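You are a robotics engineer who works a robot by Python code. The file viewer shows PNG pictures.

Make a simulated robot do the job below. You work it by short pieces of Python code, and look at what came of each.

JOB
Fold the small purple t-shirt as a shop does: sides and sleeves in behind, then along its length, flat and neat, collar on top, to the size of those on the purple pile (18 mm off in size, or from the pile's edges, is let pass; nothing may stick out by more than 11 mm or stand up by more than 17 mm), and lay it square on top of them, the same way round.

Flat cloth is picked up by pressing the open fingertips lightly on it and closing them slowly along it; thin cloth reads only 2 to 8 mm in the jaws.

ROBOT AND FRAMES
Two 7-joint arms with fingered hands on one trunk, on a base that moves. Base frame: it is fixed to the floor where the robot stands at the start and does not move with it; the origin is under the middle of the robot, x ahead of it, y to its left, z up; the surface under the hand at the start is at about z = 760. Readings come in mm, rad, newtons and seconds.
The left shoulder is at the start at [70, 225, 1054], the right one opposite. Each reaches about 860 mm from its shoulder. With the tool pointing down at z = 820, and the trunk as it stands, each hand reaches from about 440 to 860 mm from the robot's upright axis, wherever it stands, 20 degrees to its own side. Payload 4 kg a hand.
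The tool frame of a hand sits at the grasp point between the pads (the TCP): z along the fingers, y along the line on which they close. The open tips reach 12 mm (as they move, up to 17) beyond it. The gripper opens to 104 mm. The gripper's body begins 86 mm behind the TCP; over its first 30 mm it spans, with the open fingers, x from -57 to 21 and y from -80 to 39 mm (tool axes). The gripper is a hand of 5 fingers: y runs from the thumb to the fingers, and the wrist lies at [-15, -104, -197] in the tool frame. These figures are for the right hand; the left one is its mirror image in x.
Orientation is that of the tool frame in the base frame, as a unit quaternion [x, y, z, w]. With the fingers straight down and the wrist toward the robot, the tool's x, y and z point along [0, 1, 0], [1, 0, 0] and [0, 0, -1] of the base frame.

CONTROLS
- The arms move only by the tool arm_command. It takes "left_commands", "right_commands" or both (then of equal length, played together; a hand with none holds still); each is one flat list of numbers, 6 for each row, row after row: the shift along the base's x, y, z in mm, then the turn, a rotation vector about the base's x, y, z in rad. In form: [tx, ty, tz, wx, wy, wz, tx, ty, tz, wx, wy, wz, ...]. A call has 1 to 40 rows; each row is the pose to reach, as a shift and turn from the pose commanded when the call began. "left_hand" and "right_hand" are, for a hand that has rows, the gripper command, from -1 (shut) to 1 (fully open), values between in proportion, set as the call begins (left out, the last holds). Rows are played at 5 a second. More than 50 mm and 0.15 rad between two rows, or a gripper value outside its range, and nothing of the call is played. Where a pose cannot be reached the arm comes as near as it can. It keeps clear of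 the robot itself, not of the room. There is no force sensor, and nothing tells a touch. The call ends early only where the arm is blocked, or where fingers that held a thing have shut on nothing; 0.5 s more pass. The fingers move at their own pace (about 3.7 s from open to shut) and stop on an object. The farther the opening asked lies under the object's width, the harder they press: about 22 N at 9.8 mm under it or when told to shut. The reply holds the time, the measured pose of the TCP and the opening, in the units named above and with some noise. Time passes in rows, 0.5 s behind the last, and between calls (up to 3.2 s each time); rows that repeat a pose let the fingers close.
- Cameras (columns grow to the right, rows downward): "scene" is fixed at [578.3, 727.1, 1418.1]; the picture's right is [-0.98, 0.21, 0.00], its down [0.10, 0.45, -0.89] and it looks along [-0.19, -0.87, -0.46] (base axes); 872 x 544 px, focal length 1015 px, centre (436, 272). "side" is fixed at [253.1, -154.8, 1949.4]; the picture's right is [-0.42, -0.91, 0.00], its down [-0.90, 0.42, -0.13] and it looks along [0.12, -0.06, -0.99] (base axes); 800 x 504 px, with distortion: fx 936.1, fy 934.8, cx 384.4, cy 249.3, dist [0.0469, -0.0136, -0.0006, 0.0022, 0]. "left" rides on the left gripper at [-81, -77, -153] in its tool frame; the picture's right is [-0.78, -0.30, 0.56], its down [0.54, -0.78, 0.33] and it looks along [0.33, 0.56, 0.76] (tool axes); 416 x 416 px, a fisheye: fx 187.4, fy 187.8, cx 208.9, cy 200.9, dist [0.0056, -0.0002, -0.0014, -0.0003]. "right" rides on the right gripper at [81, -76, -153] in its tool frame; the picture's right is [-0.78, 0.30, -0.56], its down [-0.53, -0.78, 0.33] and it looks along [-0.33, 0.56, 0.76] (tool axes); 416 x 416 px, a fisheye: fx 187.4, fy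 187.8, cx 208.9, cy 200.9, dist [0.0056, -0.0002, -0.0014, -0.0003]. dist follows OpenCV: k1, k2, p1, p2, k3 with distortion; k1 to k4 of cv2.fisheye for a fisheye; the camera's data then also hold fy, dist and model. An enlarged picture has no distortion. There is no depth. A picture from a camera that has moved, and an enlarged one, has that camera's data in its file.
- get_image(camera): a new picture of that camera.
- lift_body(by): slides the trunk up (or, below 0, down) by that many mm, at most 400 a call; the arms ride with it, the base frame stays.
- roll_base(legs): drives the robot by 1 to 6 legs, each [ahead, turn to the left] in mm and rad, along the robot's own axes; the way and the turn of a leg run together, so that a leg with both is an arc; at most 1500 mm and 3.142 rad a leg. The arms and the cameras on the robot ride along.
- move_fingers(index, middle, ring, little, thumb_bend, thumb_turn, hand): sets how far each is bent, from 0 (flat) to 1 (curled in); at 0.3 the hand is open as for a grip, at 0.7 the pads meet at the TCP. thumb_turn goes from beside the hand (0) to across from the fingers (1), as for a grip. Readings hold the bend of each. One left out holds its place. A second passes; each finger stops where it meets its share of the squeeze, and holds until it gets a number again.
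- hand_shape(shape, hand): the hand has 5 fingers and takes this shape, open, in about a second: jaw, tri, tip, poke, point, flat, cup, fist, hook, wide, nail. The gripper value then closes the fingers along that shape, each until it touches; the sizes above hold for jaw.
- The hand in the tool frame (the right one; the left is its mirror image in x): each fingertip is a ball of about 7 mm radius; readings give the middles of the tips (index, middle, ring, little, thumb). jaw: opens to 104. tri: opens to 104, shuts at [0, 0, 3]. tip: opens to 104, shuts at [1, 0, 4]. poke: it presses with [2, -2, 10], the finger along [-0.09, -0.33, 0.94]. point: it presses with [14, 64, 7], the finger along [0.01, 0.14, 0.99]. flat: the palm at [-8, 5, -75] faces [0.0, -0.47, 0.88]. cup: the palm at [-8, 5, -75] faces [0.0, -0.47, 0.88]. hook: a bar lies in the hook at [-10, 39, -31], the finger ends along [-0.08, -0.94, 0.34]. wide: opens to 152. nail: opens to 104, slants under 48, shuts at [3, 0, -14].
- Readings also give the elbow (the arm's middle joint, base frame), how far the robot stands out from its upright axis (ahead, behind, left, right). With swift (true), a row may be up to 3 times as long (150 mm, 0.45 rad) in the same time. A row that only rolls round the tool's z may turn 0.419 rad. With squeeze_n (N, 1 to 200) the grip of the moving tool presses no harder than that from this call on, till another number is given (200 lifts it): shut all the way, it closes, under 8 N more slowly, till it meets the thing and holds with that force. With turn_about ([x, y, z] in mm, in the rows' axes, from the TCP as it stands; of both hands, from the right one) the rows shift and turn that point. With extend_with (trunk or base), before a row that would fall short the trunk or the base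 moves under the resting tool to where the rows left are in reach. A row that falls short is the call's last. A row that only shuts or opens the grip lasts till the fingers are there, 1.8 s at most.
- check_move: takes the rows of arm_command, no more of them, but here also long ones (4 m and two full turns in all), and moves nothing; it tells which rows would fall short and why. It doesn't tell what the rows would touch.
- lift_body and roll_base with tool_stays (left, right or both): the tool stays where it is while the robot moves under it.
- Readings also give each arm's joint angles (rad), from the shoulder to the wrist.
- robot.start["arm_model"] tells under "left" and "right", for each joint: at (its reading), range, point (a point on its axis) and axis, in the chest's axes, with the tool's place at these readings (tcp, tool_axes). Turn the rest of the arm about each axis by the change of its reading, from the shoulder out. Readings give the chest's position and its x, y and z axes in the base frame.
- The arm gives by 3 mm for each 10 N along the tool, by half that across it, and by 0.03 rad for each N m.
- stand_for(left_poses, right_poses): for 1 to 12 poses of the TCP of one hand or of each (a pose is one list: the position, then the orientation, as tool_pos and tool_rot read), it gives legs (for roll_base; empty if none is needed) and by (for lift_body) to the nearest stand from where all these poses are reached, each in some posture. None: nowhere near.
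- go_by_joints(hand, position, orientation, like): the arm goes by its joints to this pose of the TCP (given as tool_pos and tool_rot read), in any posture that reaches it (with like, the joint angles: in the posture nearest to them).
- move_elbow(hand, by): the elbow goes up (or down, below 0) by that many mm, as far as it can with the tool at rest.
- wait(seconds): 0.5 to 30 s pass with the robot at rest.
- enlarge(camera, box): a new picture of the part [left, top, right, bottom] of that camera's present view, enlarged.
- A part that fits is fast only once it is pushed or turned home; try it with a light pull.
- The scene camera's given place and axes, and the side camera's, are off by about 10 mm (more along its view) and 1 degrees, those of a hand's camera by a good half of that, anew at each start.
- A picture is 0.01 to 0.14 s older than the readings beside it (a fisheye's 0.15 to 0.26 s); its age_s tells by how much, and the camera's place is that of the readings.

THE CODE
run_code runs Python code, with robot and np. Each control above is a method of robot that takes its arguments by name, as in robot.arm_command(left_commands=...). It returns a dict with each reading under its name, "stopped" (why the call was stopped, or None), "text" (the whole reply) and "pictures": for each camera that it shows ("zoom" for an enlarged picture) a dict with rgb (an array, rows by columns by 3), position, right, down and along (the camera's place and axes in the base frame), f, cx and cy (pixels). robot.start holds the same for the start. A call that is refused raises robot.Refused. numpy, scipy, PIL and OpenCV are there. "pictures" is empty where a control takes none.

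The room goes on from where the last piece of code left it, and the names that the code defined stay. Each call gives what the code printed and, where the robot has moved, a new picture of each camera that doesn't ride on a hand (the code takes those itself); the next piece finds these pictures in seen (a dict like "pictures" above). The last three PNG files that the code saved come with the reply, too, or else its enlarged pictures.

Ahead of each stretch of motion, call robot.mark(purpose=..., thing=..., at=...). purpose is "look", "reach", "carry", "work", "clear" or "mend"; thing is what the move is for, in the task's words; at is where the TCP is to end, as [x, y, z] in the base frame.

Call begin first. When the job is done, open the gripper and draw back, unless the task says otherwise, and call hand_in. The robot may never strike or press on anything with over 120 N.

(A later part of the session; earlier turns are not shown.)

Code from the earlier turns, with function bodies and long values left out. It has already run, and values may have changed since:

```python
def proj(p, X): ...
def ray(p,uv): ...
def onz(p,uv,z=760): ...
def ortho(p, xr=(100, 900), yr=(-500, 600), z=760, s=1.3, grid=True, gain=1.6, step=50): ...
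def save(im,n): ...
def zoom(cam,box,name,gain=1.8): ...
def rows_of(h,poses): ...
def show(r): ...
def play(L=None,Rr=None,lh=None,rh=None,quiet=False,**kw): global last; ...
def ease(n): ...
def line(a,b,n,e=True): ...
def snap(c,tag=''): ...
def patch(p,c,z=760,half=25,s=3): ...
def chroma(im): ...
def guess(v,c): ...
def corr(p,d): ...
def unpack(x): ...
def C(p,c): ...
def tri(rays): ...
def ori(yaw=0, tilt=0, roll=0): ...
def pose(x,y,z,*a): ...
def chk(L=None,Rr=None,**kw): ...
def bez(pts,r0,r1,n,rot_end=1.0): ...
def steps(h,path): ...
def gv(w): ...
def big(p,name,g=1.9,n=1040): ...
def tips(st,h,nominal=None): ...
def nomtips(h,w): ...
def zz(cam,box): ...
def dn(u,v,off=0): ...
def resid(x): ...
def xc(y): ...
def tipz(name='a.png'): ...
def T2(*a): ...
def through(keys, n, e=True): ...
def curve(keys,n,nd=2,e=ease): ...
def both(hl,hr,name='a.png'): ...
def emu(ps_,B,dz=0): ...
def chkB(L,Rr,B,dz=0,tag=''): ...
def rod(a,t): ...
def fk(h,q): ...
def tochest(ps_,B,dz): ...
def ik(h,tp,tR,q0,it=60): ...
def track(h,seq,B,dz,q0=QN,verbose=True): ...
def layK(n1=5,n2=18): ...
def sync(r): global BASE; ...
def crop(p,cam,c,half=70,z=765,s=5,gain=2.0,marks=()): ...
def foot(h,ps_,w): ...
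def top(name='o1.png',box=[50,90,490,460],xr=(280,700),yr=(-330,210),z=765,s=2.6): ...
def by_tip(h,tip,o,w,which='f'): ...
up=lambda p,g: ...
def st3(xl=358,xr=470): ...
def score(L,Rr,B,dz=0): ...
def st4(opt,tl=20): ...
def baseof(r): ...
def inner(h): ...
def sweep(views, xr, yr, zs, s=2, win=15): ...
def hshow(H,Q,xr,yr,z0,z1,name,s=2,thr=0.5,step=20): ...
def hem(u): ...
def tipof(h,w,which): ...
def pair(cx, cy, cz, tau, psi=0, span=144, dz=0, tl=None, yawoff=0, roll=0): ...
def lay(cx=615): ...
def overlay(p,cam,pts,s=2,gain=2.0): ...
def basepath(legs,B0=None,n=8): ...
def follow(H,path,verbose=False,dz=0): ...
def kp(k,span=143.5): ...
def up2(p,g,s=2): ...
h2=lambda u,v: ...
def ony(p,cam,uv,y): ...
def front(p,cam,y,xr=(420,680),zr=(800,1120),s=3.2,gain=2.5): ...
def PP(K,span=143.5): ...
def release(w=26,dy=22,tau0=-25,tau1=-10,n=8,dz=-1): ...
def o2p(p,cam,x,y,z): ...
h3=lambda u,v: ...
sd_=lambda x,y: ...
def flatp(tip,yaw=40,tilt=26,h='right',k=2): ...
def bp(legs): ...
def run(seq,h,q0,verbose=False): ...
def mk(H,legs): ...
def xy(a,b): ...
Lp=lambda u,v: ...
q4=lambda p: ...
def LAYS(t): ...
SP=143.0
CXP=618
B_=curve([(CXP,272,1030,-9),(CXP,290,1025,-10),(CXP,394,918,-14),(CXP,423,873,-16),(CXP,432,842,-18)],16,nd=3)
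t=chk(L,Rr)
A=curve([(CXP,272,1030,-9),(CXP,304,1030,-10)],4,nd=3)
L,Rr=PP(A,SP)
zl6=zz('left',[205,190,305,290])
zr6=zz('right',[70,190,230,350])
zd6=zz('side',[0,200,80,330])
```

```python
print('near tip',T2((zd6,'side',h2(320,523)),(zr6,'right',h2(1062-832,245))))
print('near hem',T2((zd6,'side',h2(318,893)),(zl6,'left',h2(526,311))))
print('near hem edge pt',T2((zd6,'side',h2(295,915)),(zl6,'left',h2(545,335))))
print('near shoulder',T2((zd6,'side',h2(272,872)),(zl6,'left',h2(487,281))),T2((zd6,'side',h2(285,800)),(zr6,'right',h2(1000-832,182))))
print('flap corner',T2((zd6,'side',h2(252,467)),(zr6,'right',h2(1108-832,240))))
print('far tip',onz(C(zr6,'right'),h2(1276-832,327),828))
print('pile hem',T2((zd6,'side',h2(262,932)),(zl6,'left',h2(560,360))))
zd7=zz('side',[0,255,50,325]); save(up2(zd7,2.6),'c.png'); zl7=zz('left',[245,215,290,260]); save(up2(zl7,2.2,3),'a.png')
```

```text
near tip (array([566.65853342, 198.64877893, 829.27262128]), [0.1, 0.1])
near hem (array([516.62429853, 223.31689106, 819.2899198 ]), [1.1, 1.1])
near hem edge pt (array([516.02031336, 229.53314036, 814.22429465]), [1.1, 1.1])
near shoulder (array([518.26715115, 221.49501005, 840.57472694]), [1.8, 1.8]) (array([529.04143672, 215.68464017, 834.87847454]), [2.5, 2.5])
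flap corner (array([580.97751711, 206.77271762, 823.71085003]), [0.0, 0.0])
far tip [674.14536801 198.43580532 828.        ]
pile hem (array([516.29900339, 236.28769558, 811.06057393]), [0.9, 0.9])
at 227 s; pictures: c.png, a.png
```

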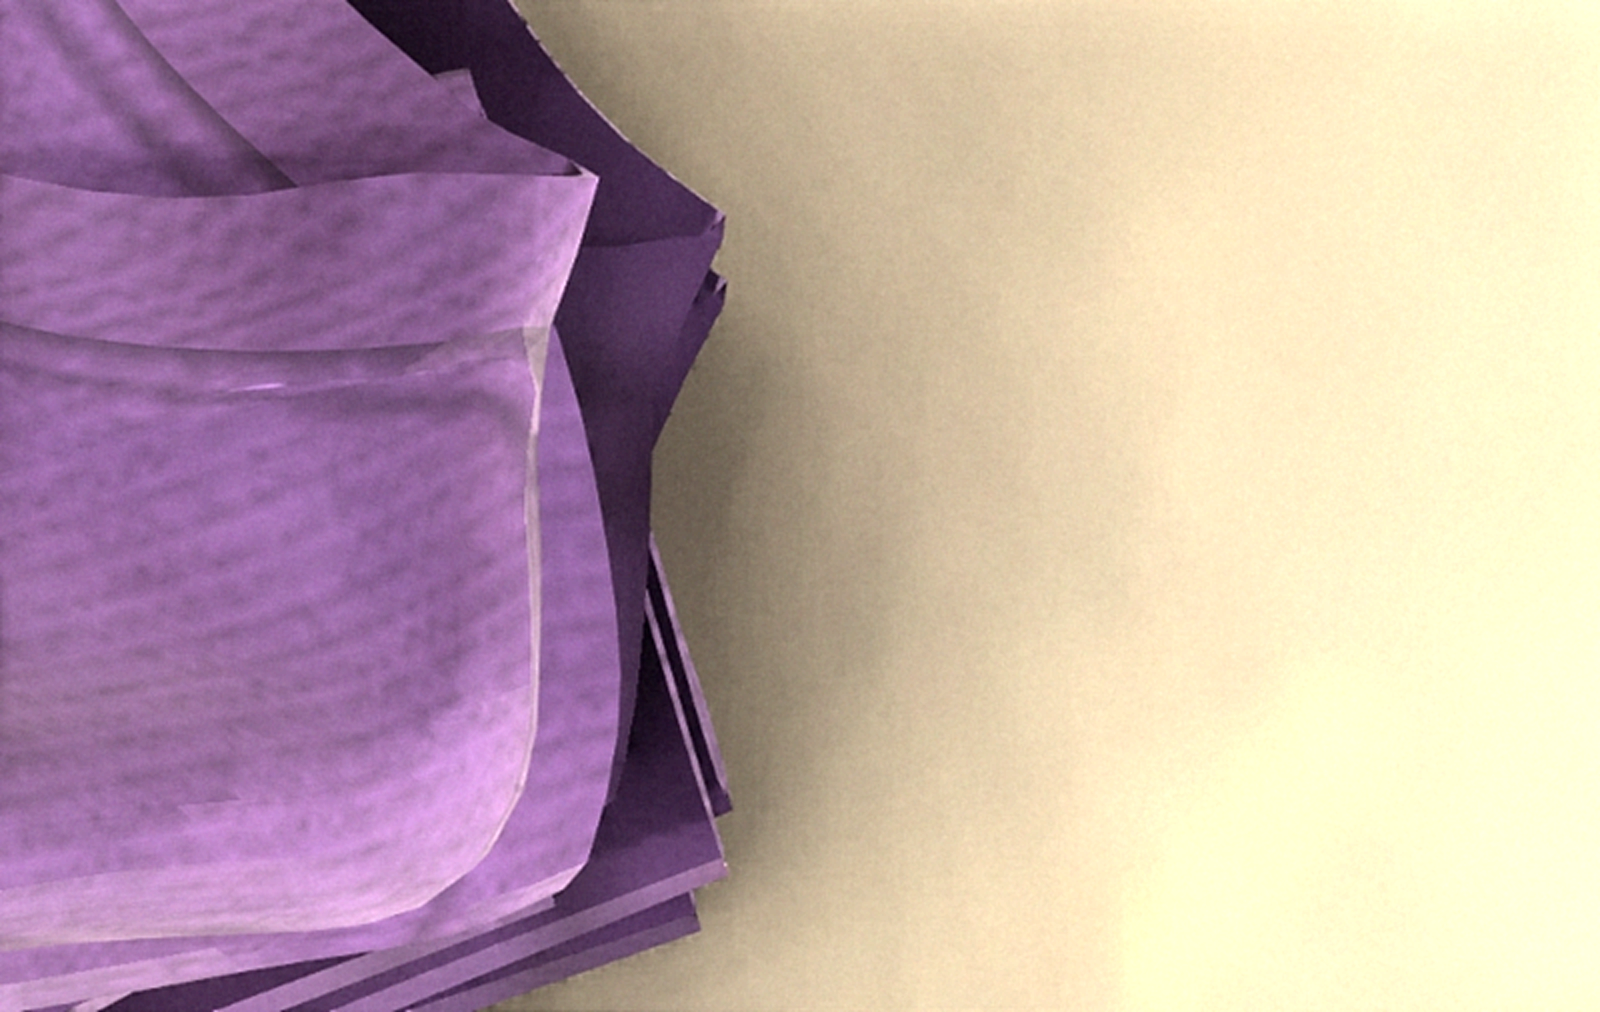

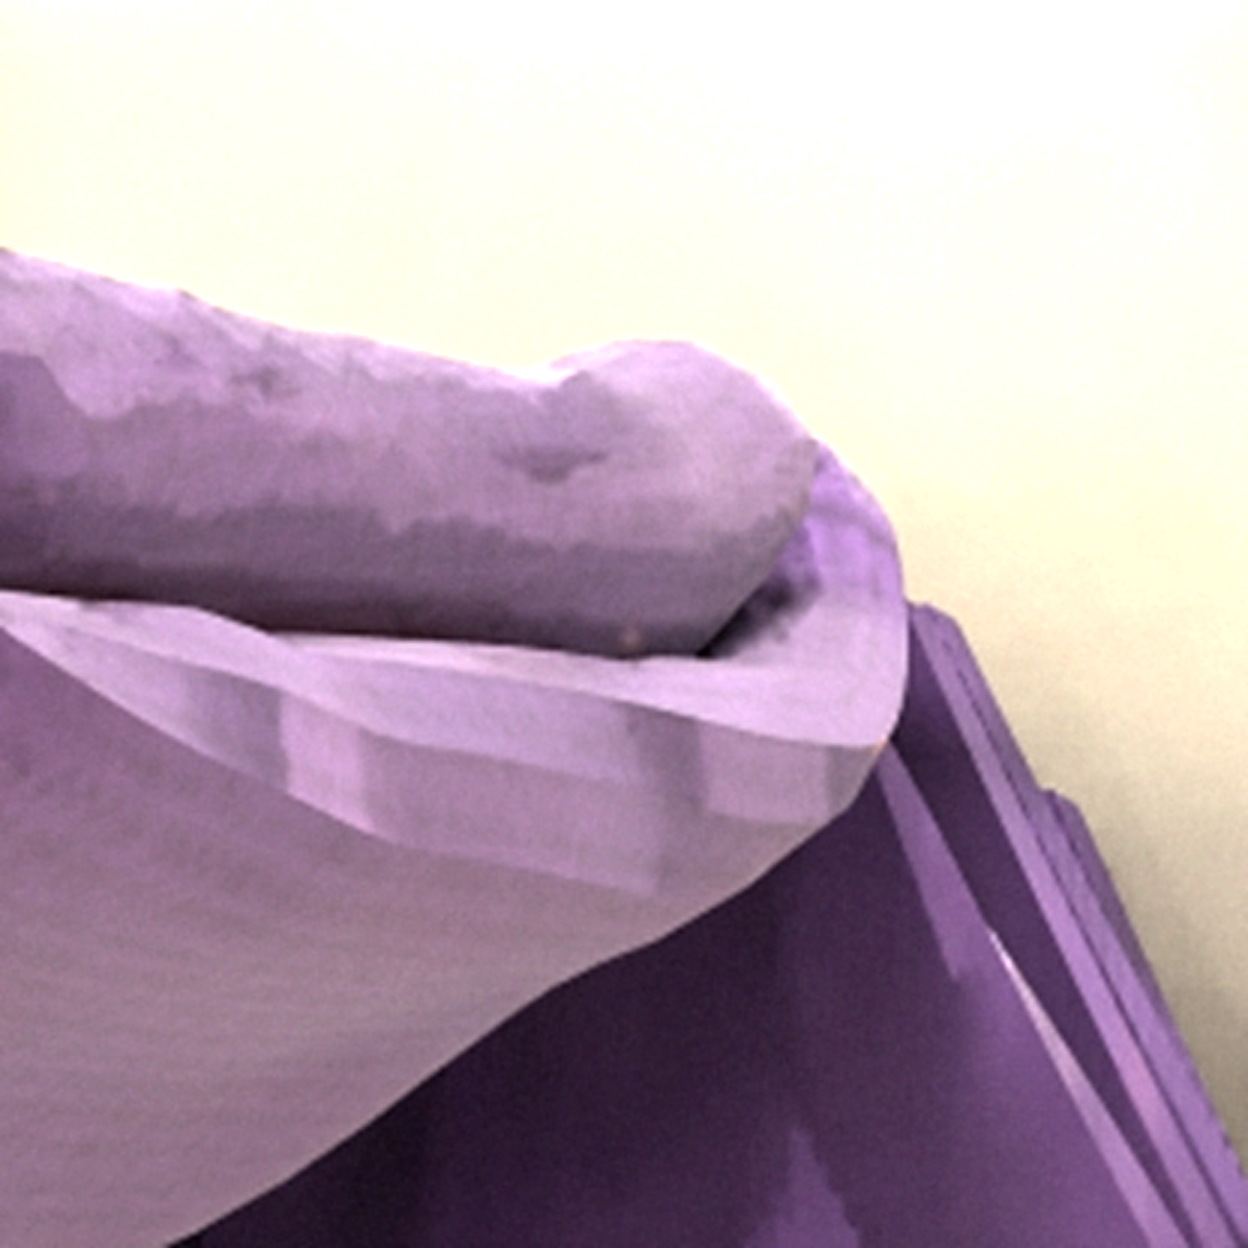

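```python
A=curve([(CXP,304,1030,-10),(CXP,315,1029,-10),(CXP,338,1000,-11),(CXP,382,938,-14),(CXP,421,879,-16),(CXP,438,844,-18)],18,nd=3)
print(np.round(A[:,1:]).tolist())
L,Rr=PP(A,SP); t=chk(L,Rr)
if t.startswith('every'):
    r=play(L,Rr)
    for h in('left','right'): print(np.round(tips(r,h),1).tolist())
    hl=snap('left','pl3'); hr=snap('right','pl3'); both(hl,hr,'b.png')
    zr8=zz('right',[20,170,240,390]); zd8=zz('side',[0,200,80,330]); zl8=zz('left',[170,130,280,280])
    save(np.hstack([ortho(C(zd8,'side'),xr=(490,750),yr=(180,280),z=830,s=3.4,gain=2.2,step=20),ortho(C(hr,'right'),xr=(490,750),yr=(180,480),z=835,s=3.4,gain=2.0,step=20)]),'a.png')
    save(np.hstack([up2(zl8,2.0),up2(zr8,2.4)]),'c.png')
```

```text
[[312.0, 1029.0, -10.0], [319.0, 1027.0, -10.0], [326.0, 1020.0, -10.0], [333.0, 1008.0, -11.0], [341.0, 996.0, -11.0], [350.0, 984.0, -12.0], [359.0, 971.0, -12.0], [368.0, 958.0, -13.0], [378.0, 944.0, -14.0], [387.0, 930.0, -14.0], [397.0, 917.0, -15.0], [406.0, 904.0, -15.0], [414.0, 891.0, -16.0], [421.0, 880.0, -16.0], [426.0, 869.0, -16.0], [431.0, 859.0, -17.0], [435.0, 851.0, -18.0], [438.0, 844.0, -18.0]]
every row is in reach
left fingertips at the last pose, as now bent (base frame): [[539.0, 430.0, 846.0], [556.0, 430.0, 847.0], [574.0, 436.0, 849.0], [589.0, 439.0, 861.0], [546.0, 446.0, 843.0]]
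right fingertips at the last pose, as now bent (base frame): [[684.0, 446.0, 841.0], [699.0, 445.0, 841.0], [717.0, 441.0, 847.0], [732.0, 446.0, 859.0], [690.0, 430.0, 847.0]]
left pos [546.3 437.6 849.2] err [-0.2  0.5  0.7] [ 0.001 -0.002 -0.002] w 0.0 q [1.482, 0.061, -1.532, 0.475, 2.443, -1.702, -1.744] elb [263.0, 516.0, 1021.0]
right pos [688.7 442.  848.4] err [-0.8  0.5  1.3] [ 0.001 -0.002  0.002] w 0.0 q [1.56, 0.058, -1.426, 0.463, 1.614, -1.342, -0.569] elb [524.0, 150.0, 1049.0]
stopped None clock 231.8 chest [67.6, 100.7, 1054.5]
[[539.2, 430.1, 846.2], [556.3, 431.0, 847.0], [574.4, 436.6, 849.8], [589.4, 439.4, 861.4], [546.1, 445.8, 842.9]]
[[683.1, 446.1, 842.3], [698.6, 445.4, 842.0], [716.3, 441.8, 847.0], [731.7, 446.9, 859.7], [690.7, 430.9, 847.4]]
at 232 s; pictures: scene, side, b.png, a.png, c.png
```

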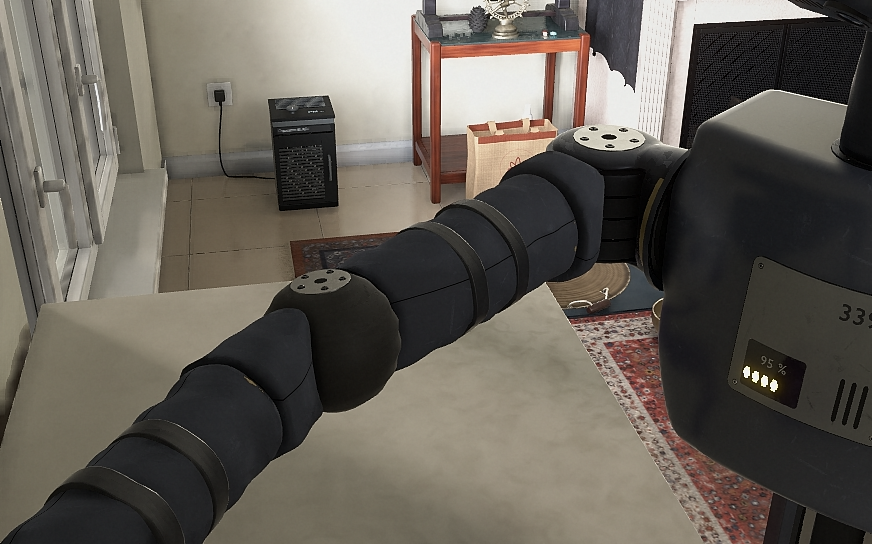

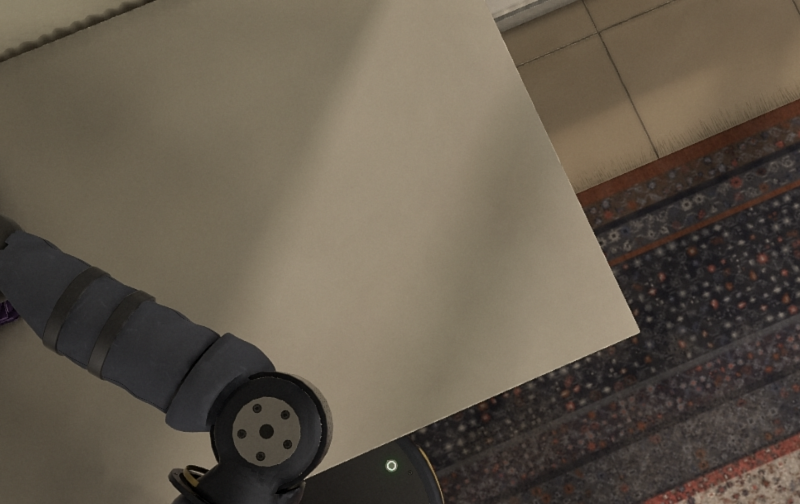

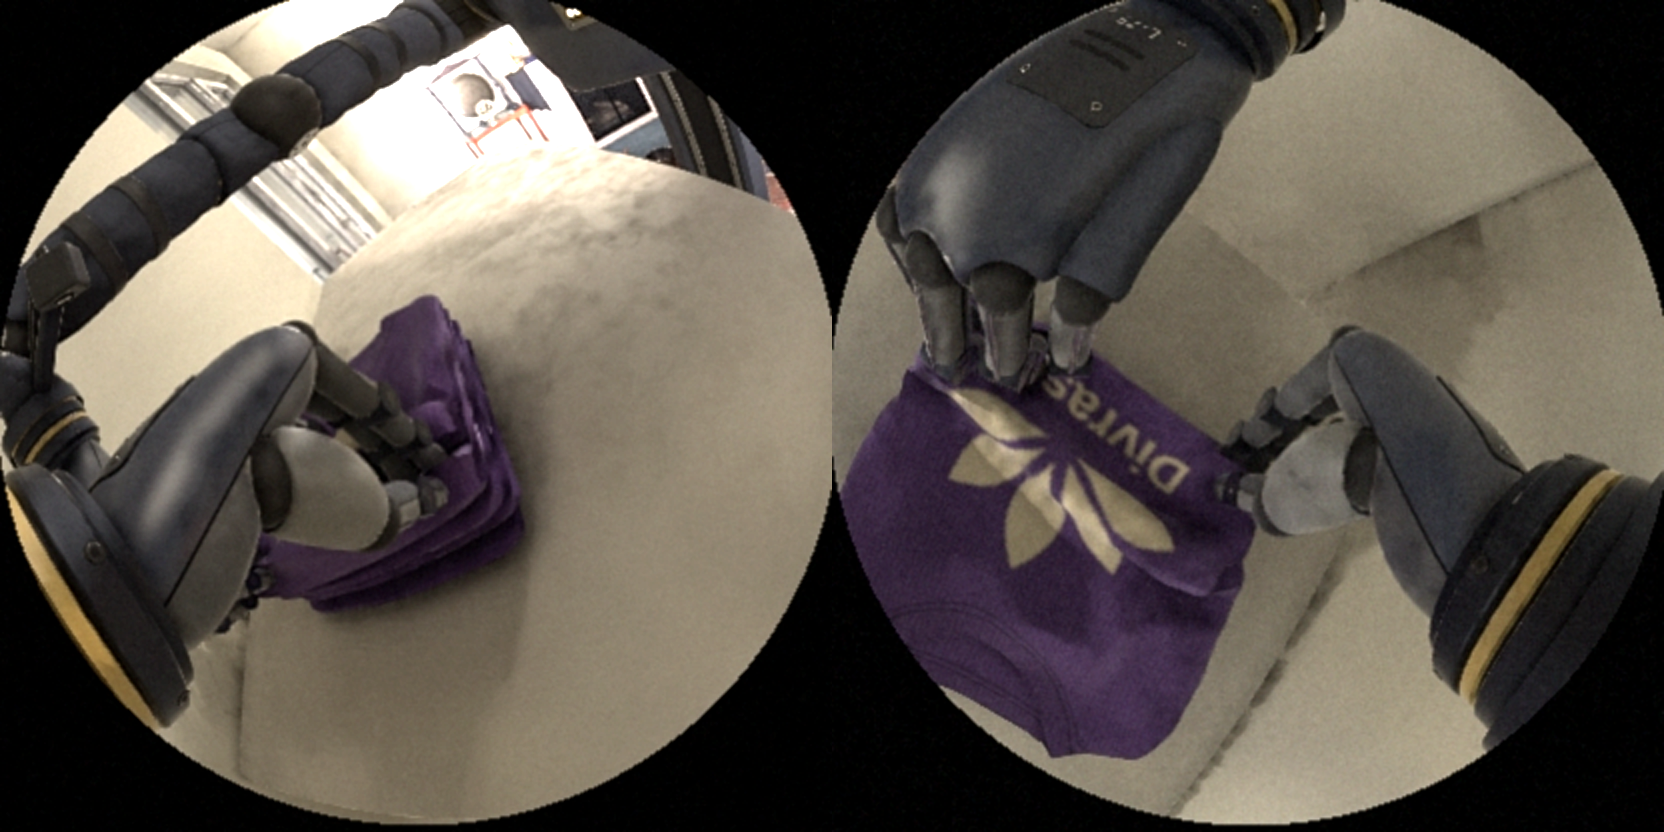

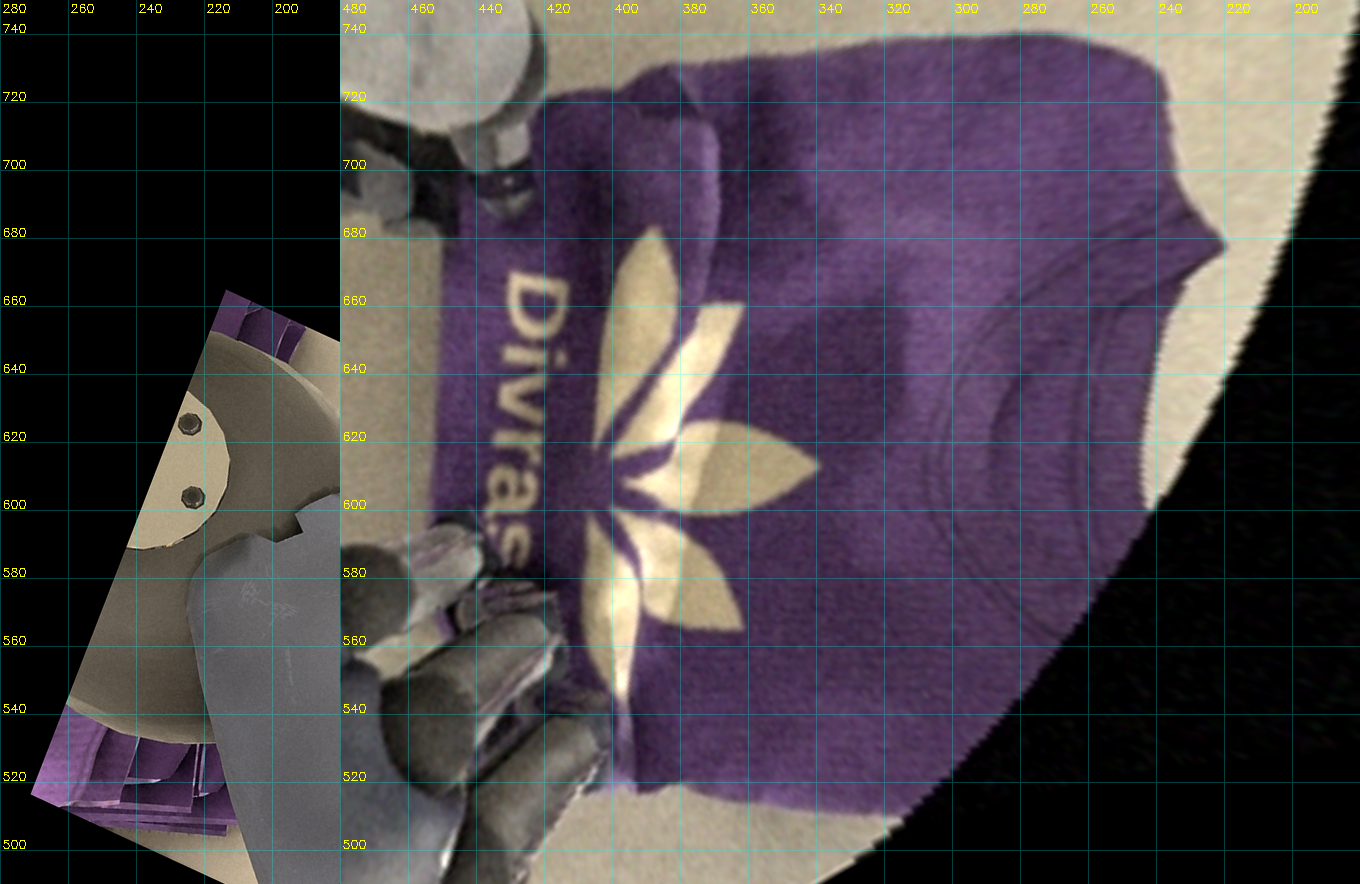

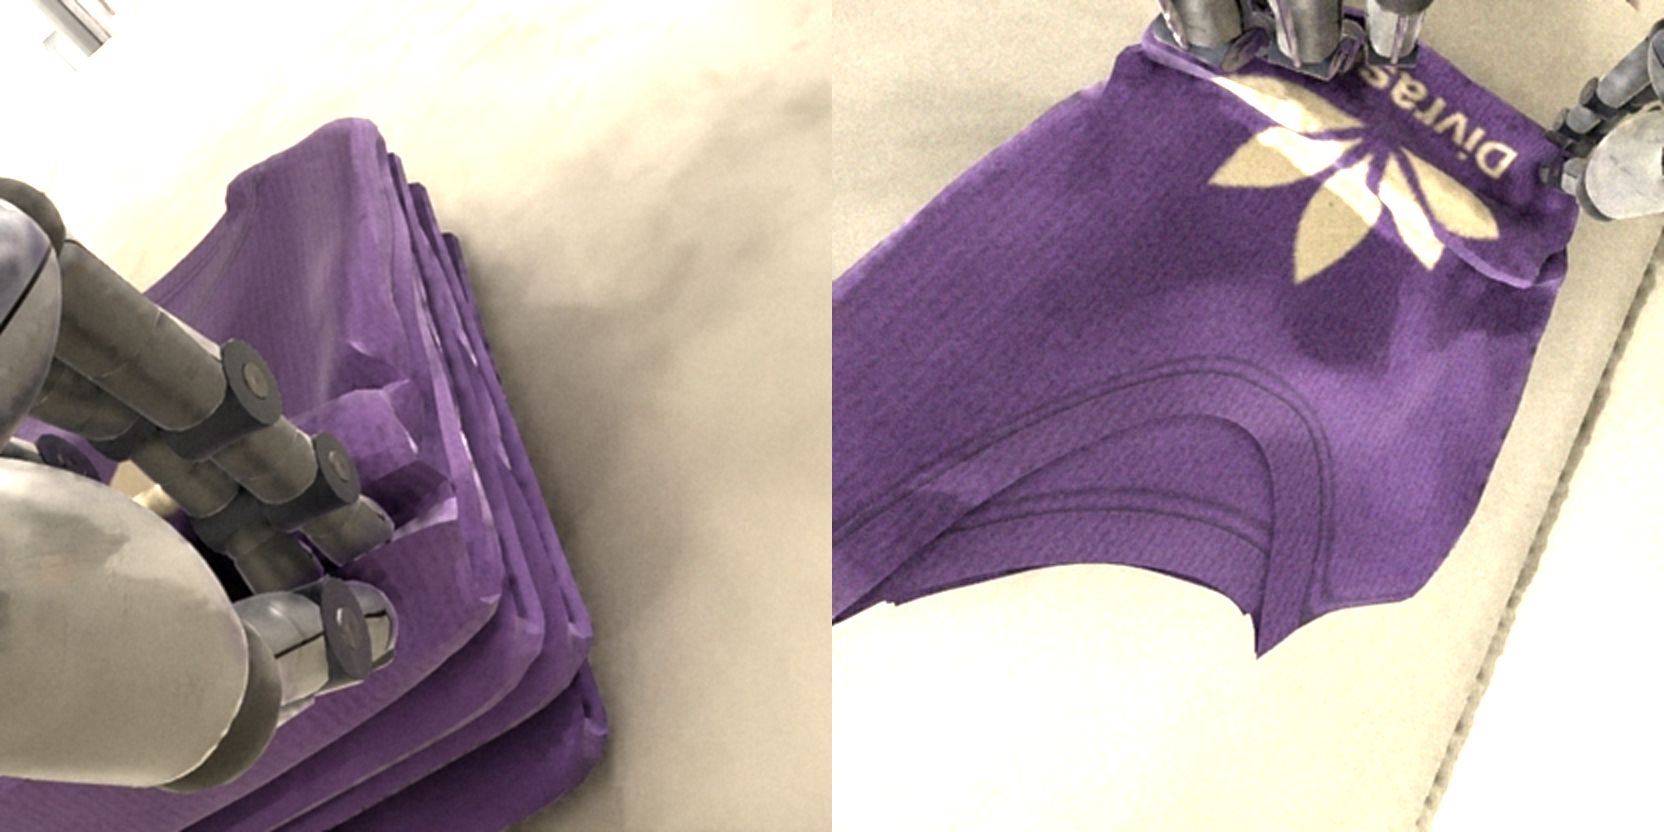

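```python
A=curve([(CXP,438,844,-18),(CXP,436,886,-16),(CXP,385,946,-14),(CXP,325,1001,-11),(CXP,285,1026,-10),(CXP,266,1032,-9)],16,nd=3)
L,Rr=PP(A,SP); t=chk(L,Rr)
if t.startswith('every'):
    robot.mark(purpose='mend',thing='purple t-shirt: peel it up and lay it again 15 mm nearer the collar end',at=[690,446,848])
    r=play(L,Rr)
    for h in('left','right'): print(r[h+'_fingertips'])
    zl6=zz('left',[205,200,305,300]); zr6=zz('right',[70,170,230,330]); save(np.hstack([up2(zl6,1.9),up2(zr6,2.4)]),'a.png')
    zd6=zz('side',[0,200,80,330]); save(up2(zd6,2.6),'c.png')
    save(np.hstack([ortho(C(zd6,'side'),xr=(490,730),yr=(170,290),z=820,s=4,gain=2.2,step=20),ortho(C(zl6,'left'),xr=(490,730),yr=(170,290),z=820,s=4,gain=1.8,step=20),ortho(C(zr6,'right'),xr=(490,730),yr=(170,290),z=820,s=4,gain=2.0,step=20)]),'b.png')
```

```text
every row is in reach
left fingertips at the last pose, as now bent (base frame): [[539.0, 258.0, 1033.0], [556.0, 258.0, 1034.0], [574.0, 264.0, 1037.0], [589.0, 265.0, 1049.0], [546.0, 274.0, 1032.0]]
right fingertips at the last pose, as now bent (base frame): [[684.0, 274.0, 1030.0], [699.0, 273.0, 1030.0], [717.0, 269.0, 1035.0], [732.0, 272.0, 1048.0], [690.0, 258.0, 1034.0]]
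left pos [ 547.3  264.7 1036.2] err [ 0.8  0.2 -0.1] [-0.001 -0.    -0.004] w 0.0 q [1.826, -0.037, -1.471, 0.901, 2.466, -1.489, -1.169] elb [272.0, 483.0, 1137.0]
right pos [ 688.9  269.3 1036.1] err [-0.6  0.3  0.5] [-0.001  0.006  0.002] w 0.0 q [1.772, 0.705, -1.29, 1.246, 1.772, -1.555, -0.346] elb [581.0, -55.0, 1111.0]
stopped None clock 235.8 chest [68.3, 100.8, 1057.6]
[[-7.1, 6.2, 5.1], [10.0, 5.6, 4.2], [28.1, 1.1, -0.2], [43.1, 1.9, -12.1], [-0.2, -9.8, 3.5]]
[[5.6, 5.8, 4.5], [-9.8, 6.0, 5.1], [-27.6, 0.2, 1.5], [-43.0, 1.1, -12.2], [-2.0, -10.3, 4.4]]
at 237 s; pictures: scene, side, a.png, c.png, b.png
```

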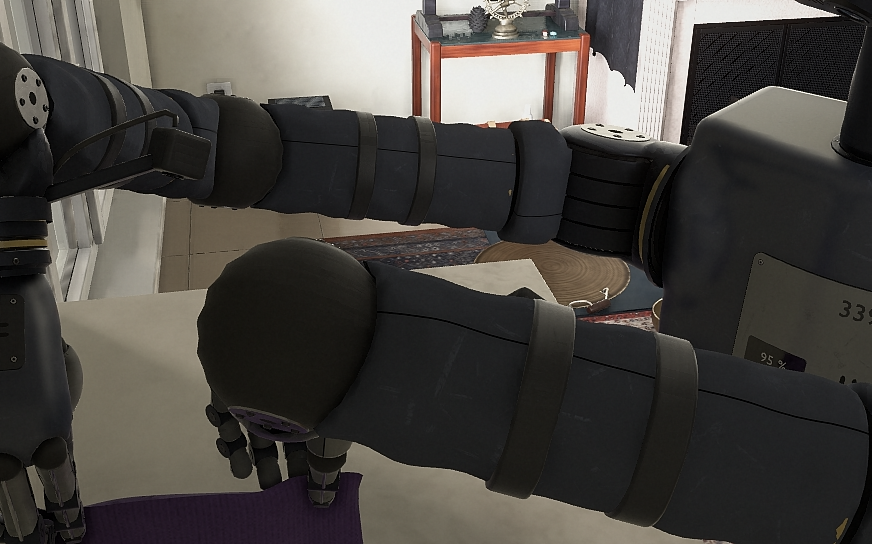

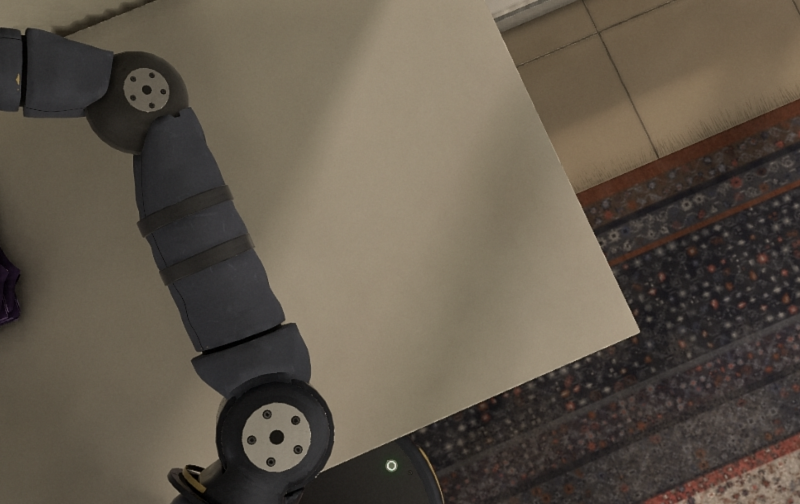

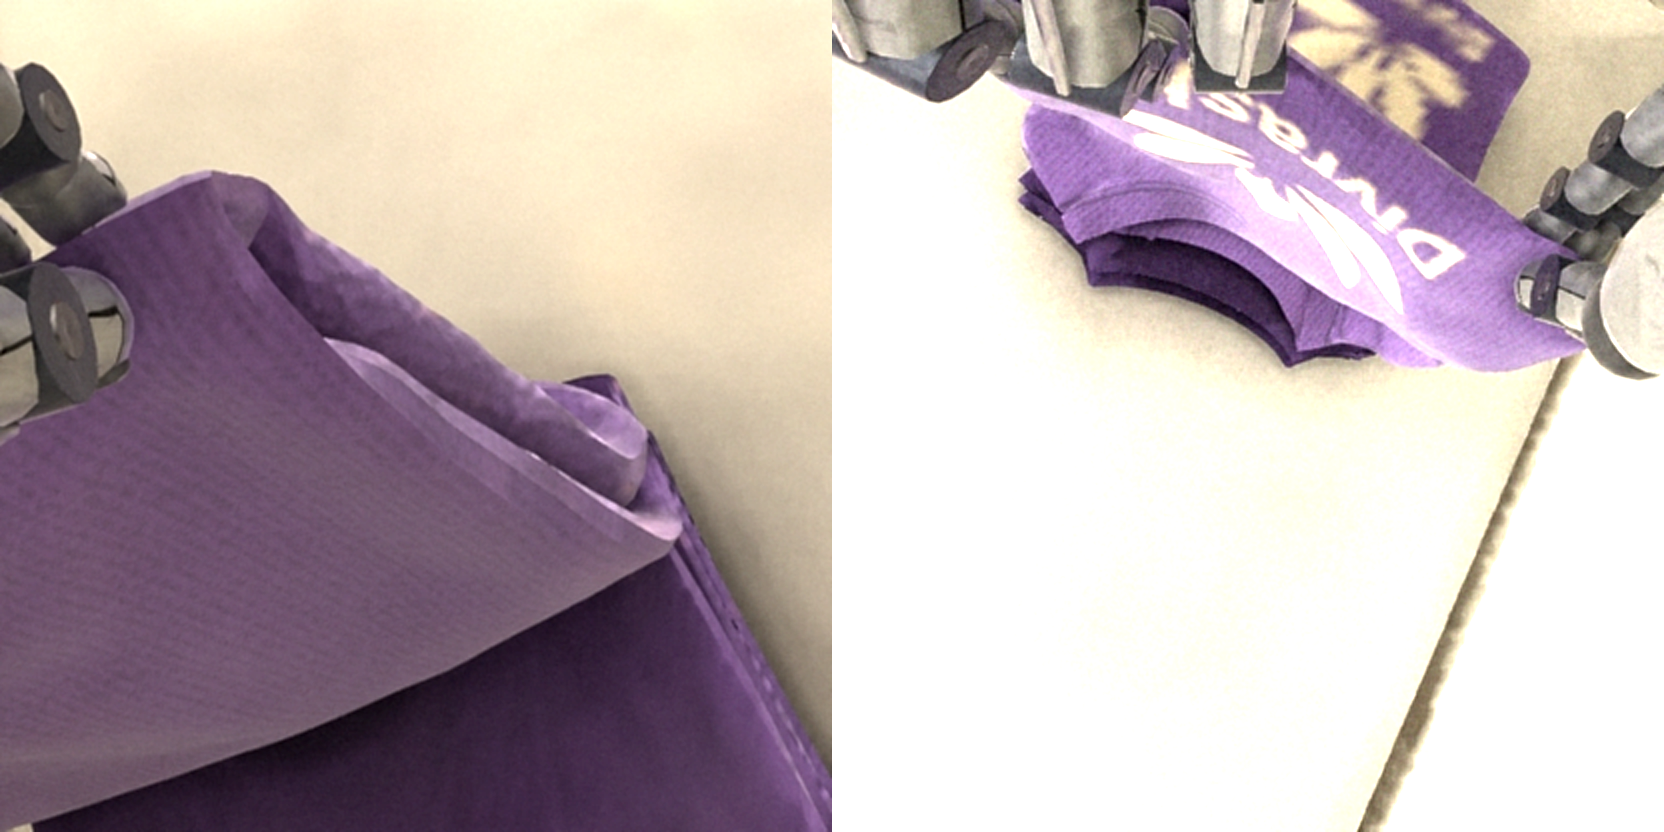

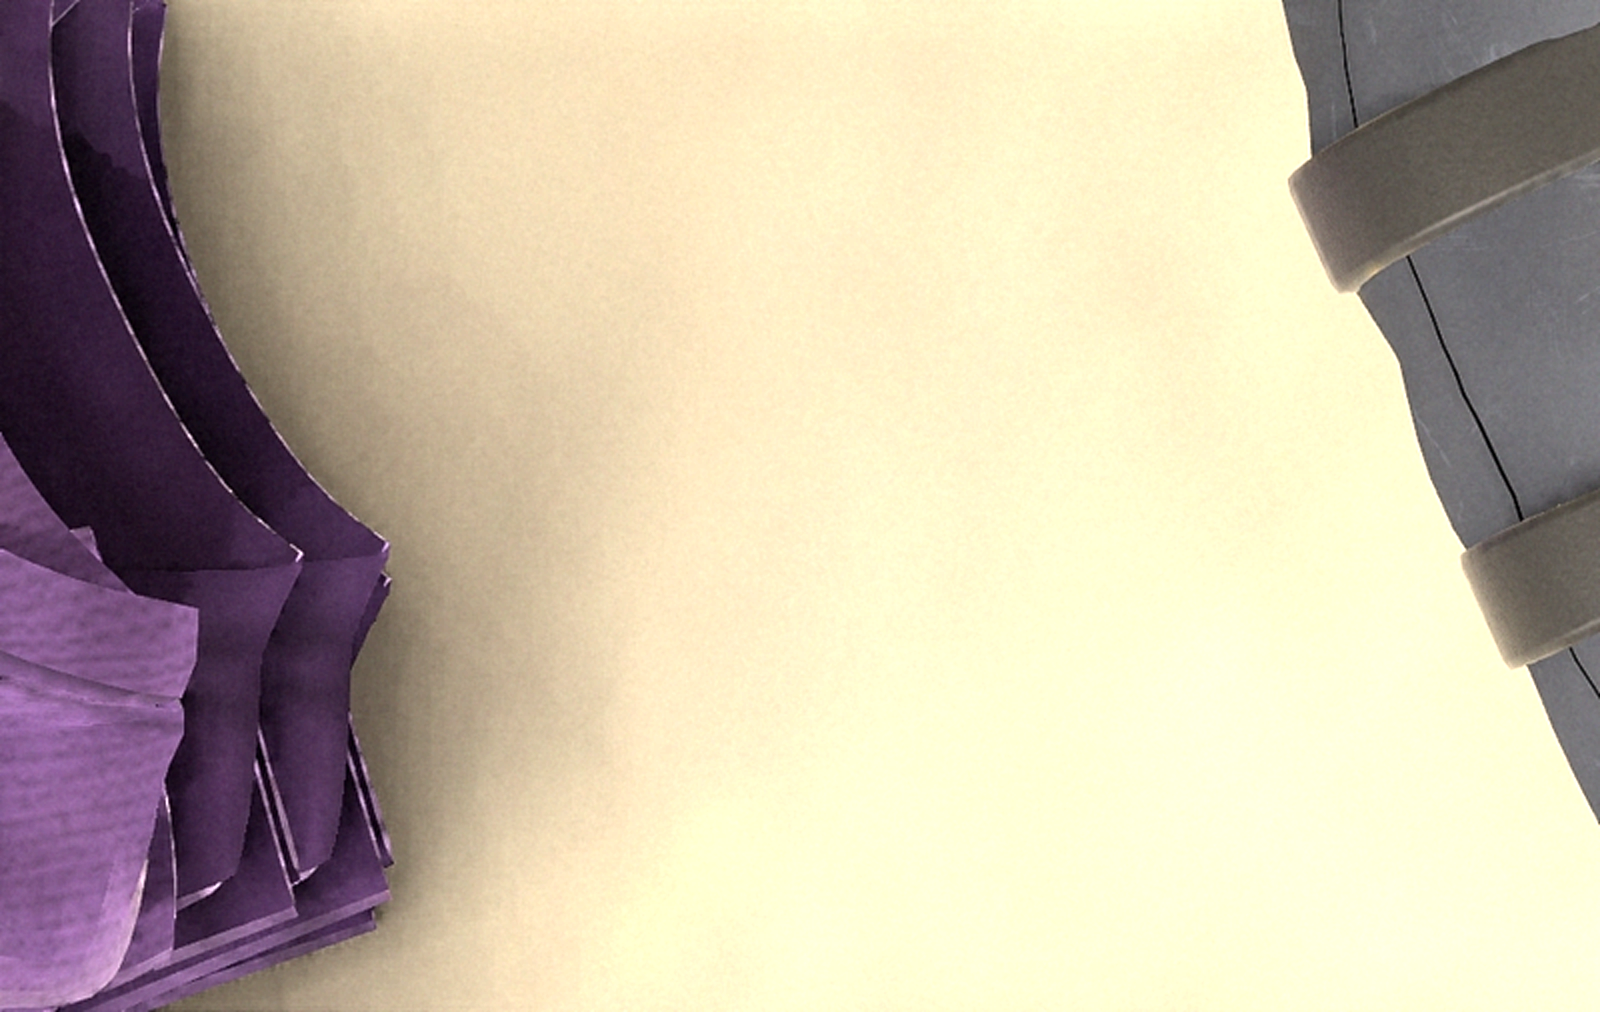

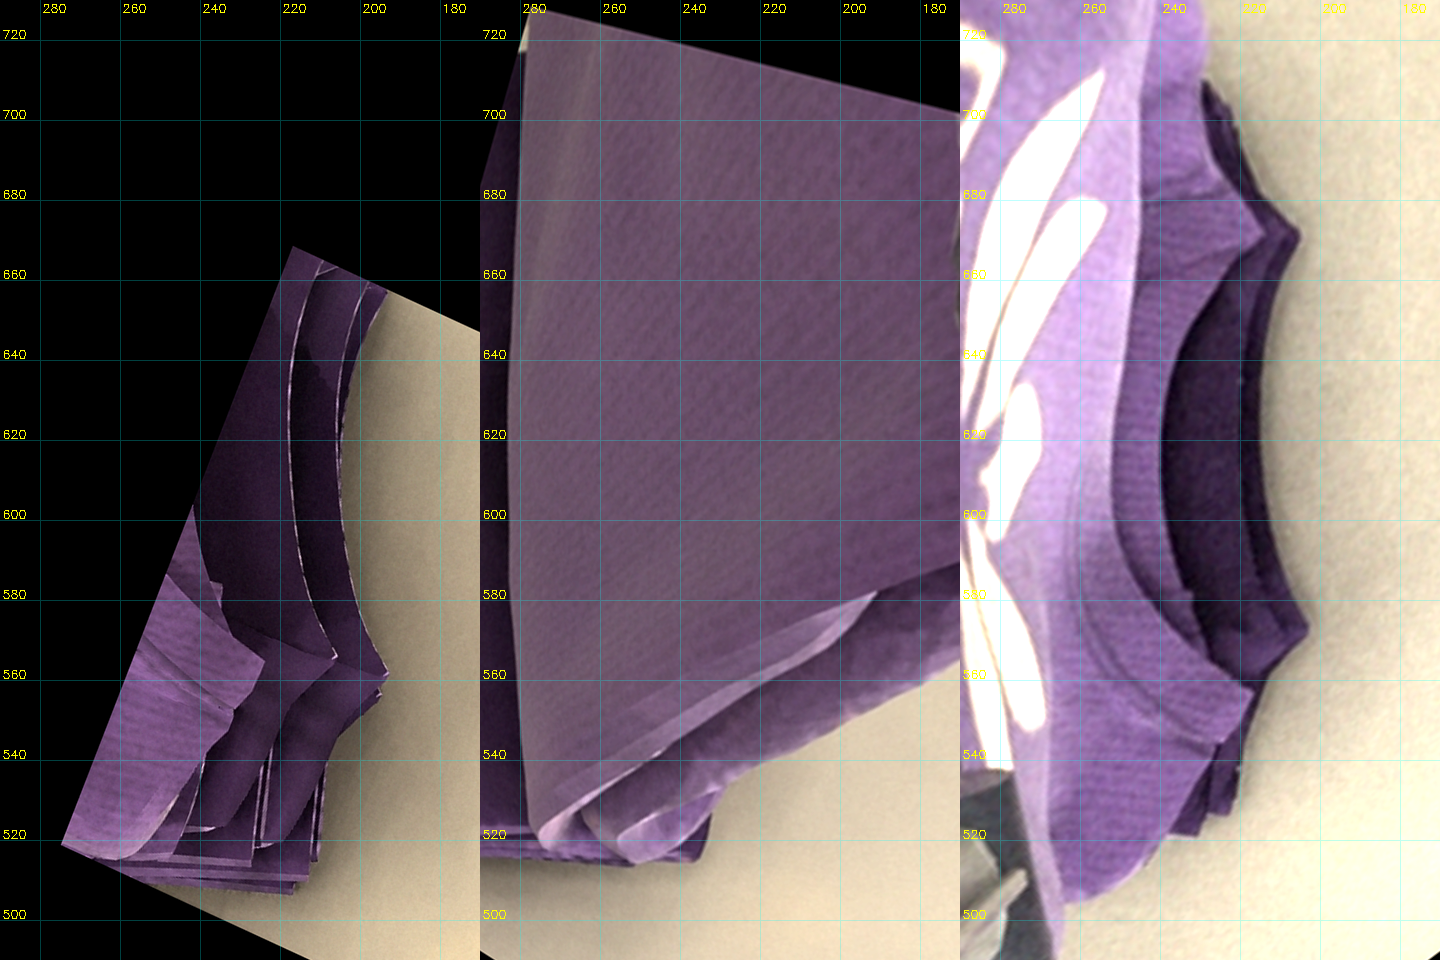

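```python
A=curve([(CXP,266,1032,-9),(CXP,262,1050,-8),(CXP,250,1060,-8)],5,nd=3)
L,Rr=PP(A,SP); t=chk(L,Rr)
def look3(z=820):
    global zl6,zr6,zd6
    zl6=zz('left',[215,200,315,300]); zr6=zz('right',[70,170,230,330]); save(np.hstack([up2(zl6,1.9),up2(zr6,2.4)]),'a.png')
    zd6=zz('side',[0,200,80,330]); save(up2(zd6,2.6),'c.png')
    save(np.hstack([ortho(C(zd6,'side'),xr=(490,730),yr=(170,290),z=z,s=4,gain=2.2,step=20),ortho(C(zl6,'left'),xr=(490,730),yr=(170,290),z=z,s=4,gain=1.8,step=20),ortho(C(zr6,'right'),xr=(490,730),yr=(170,290),z=z,s=4,gain=2.0,step=20)]),'b.png')
if t.startswith('every'):
    r=play(L,Rr); look3()
```

```text
every row is in reach
left fingertips at the last pose, as now bent (base frame): [[539.0, 242.0, 1060.0], [556.0, 242.0, 1061.0], [574.0, 248.0, 1065.0], [589.0, 248.0, 1077.0], [546.0, 258.0, 1060.0]]
right fingertips at the last pose, as now bent (base frame): [[684.0, 258.0, 1058.0], [699.0, 258.0, 1058.0], [717.0, 253.0, 1063.0], [732.0, 256.0, 1076.0], [690.0, 242.0, 1062.0]]
left pos [ 545.8  248.8 1064.9] err [-0.7  0.4  0.6] [-0.005 -0.002 -0.004] w 0.0 q [1.873, -0.08, -1.438, 0.859, 2.464, -1.518, -1.126] elb [275.0, 468.0, 1153.0]
right pos [ 689.7  253.4 1063.9] err [0.2 0.5 0.3] [-0.     0.002  0.002] w 0.0 q [1.808, 0.726, -1.258, 1.236, 1.789, -1.602, -0.356] elb [578.0, -64.0, 1120.0]
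stopped None clock 238.5 chest [68.3, 100.6, 1057.6]
at 240 s; pictures: scene, side, a.png, c.png, b.png
```

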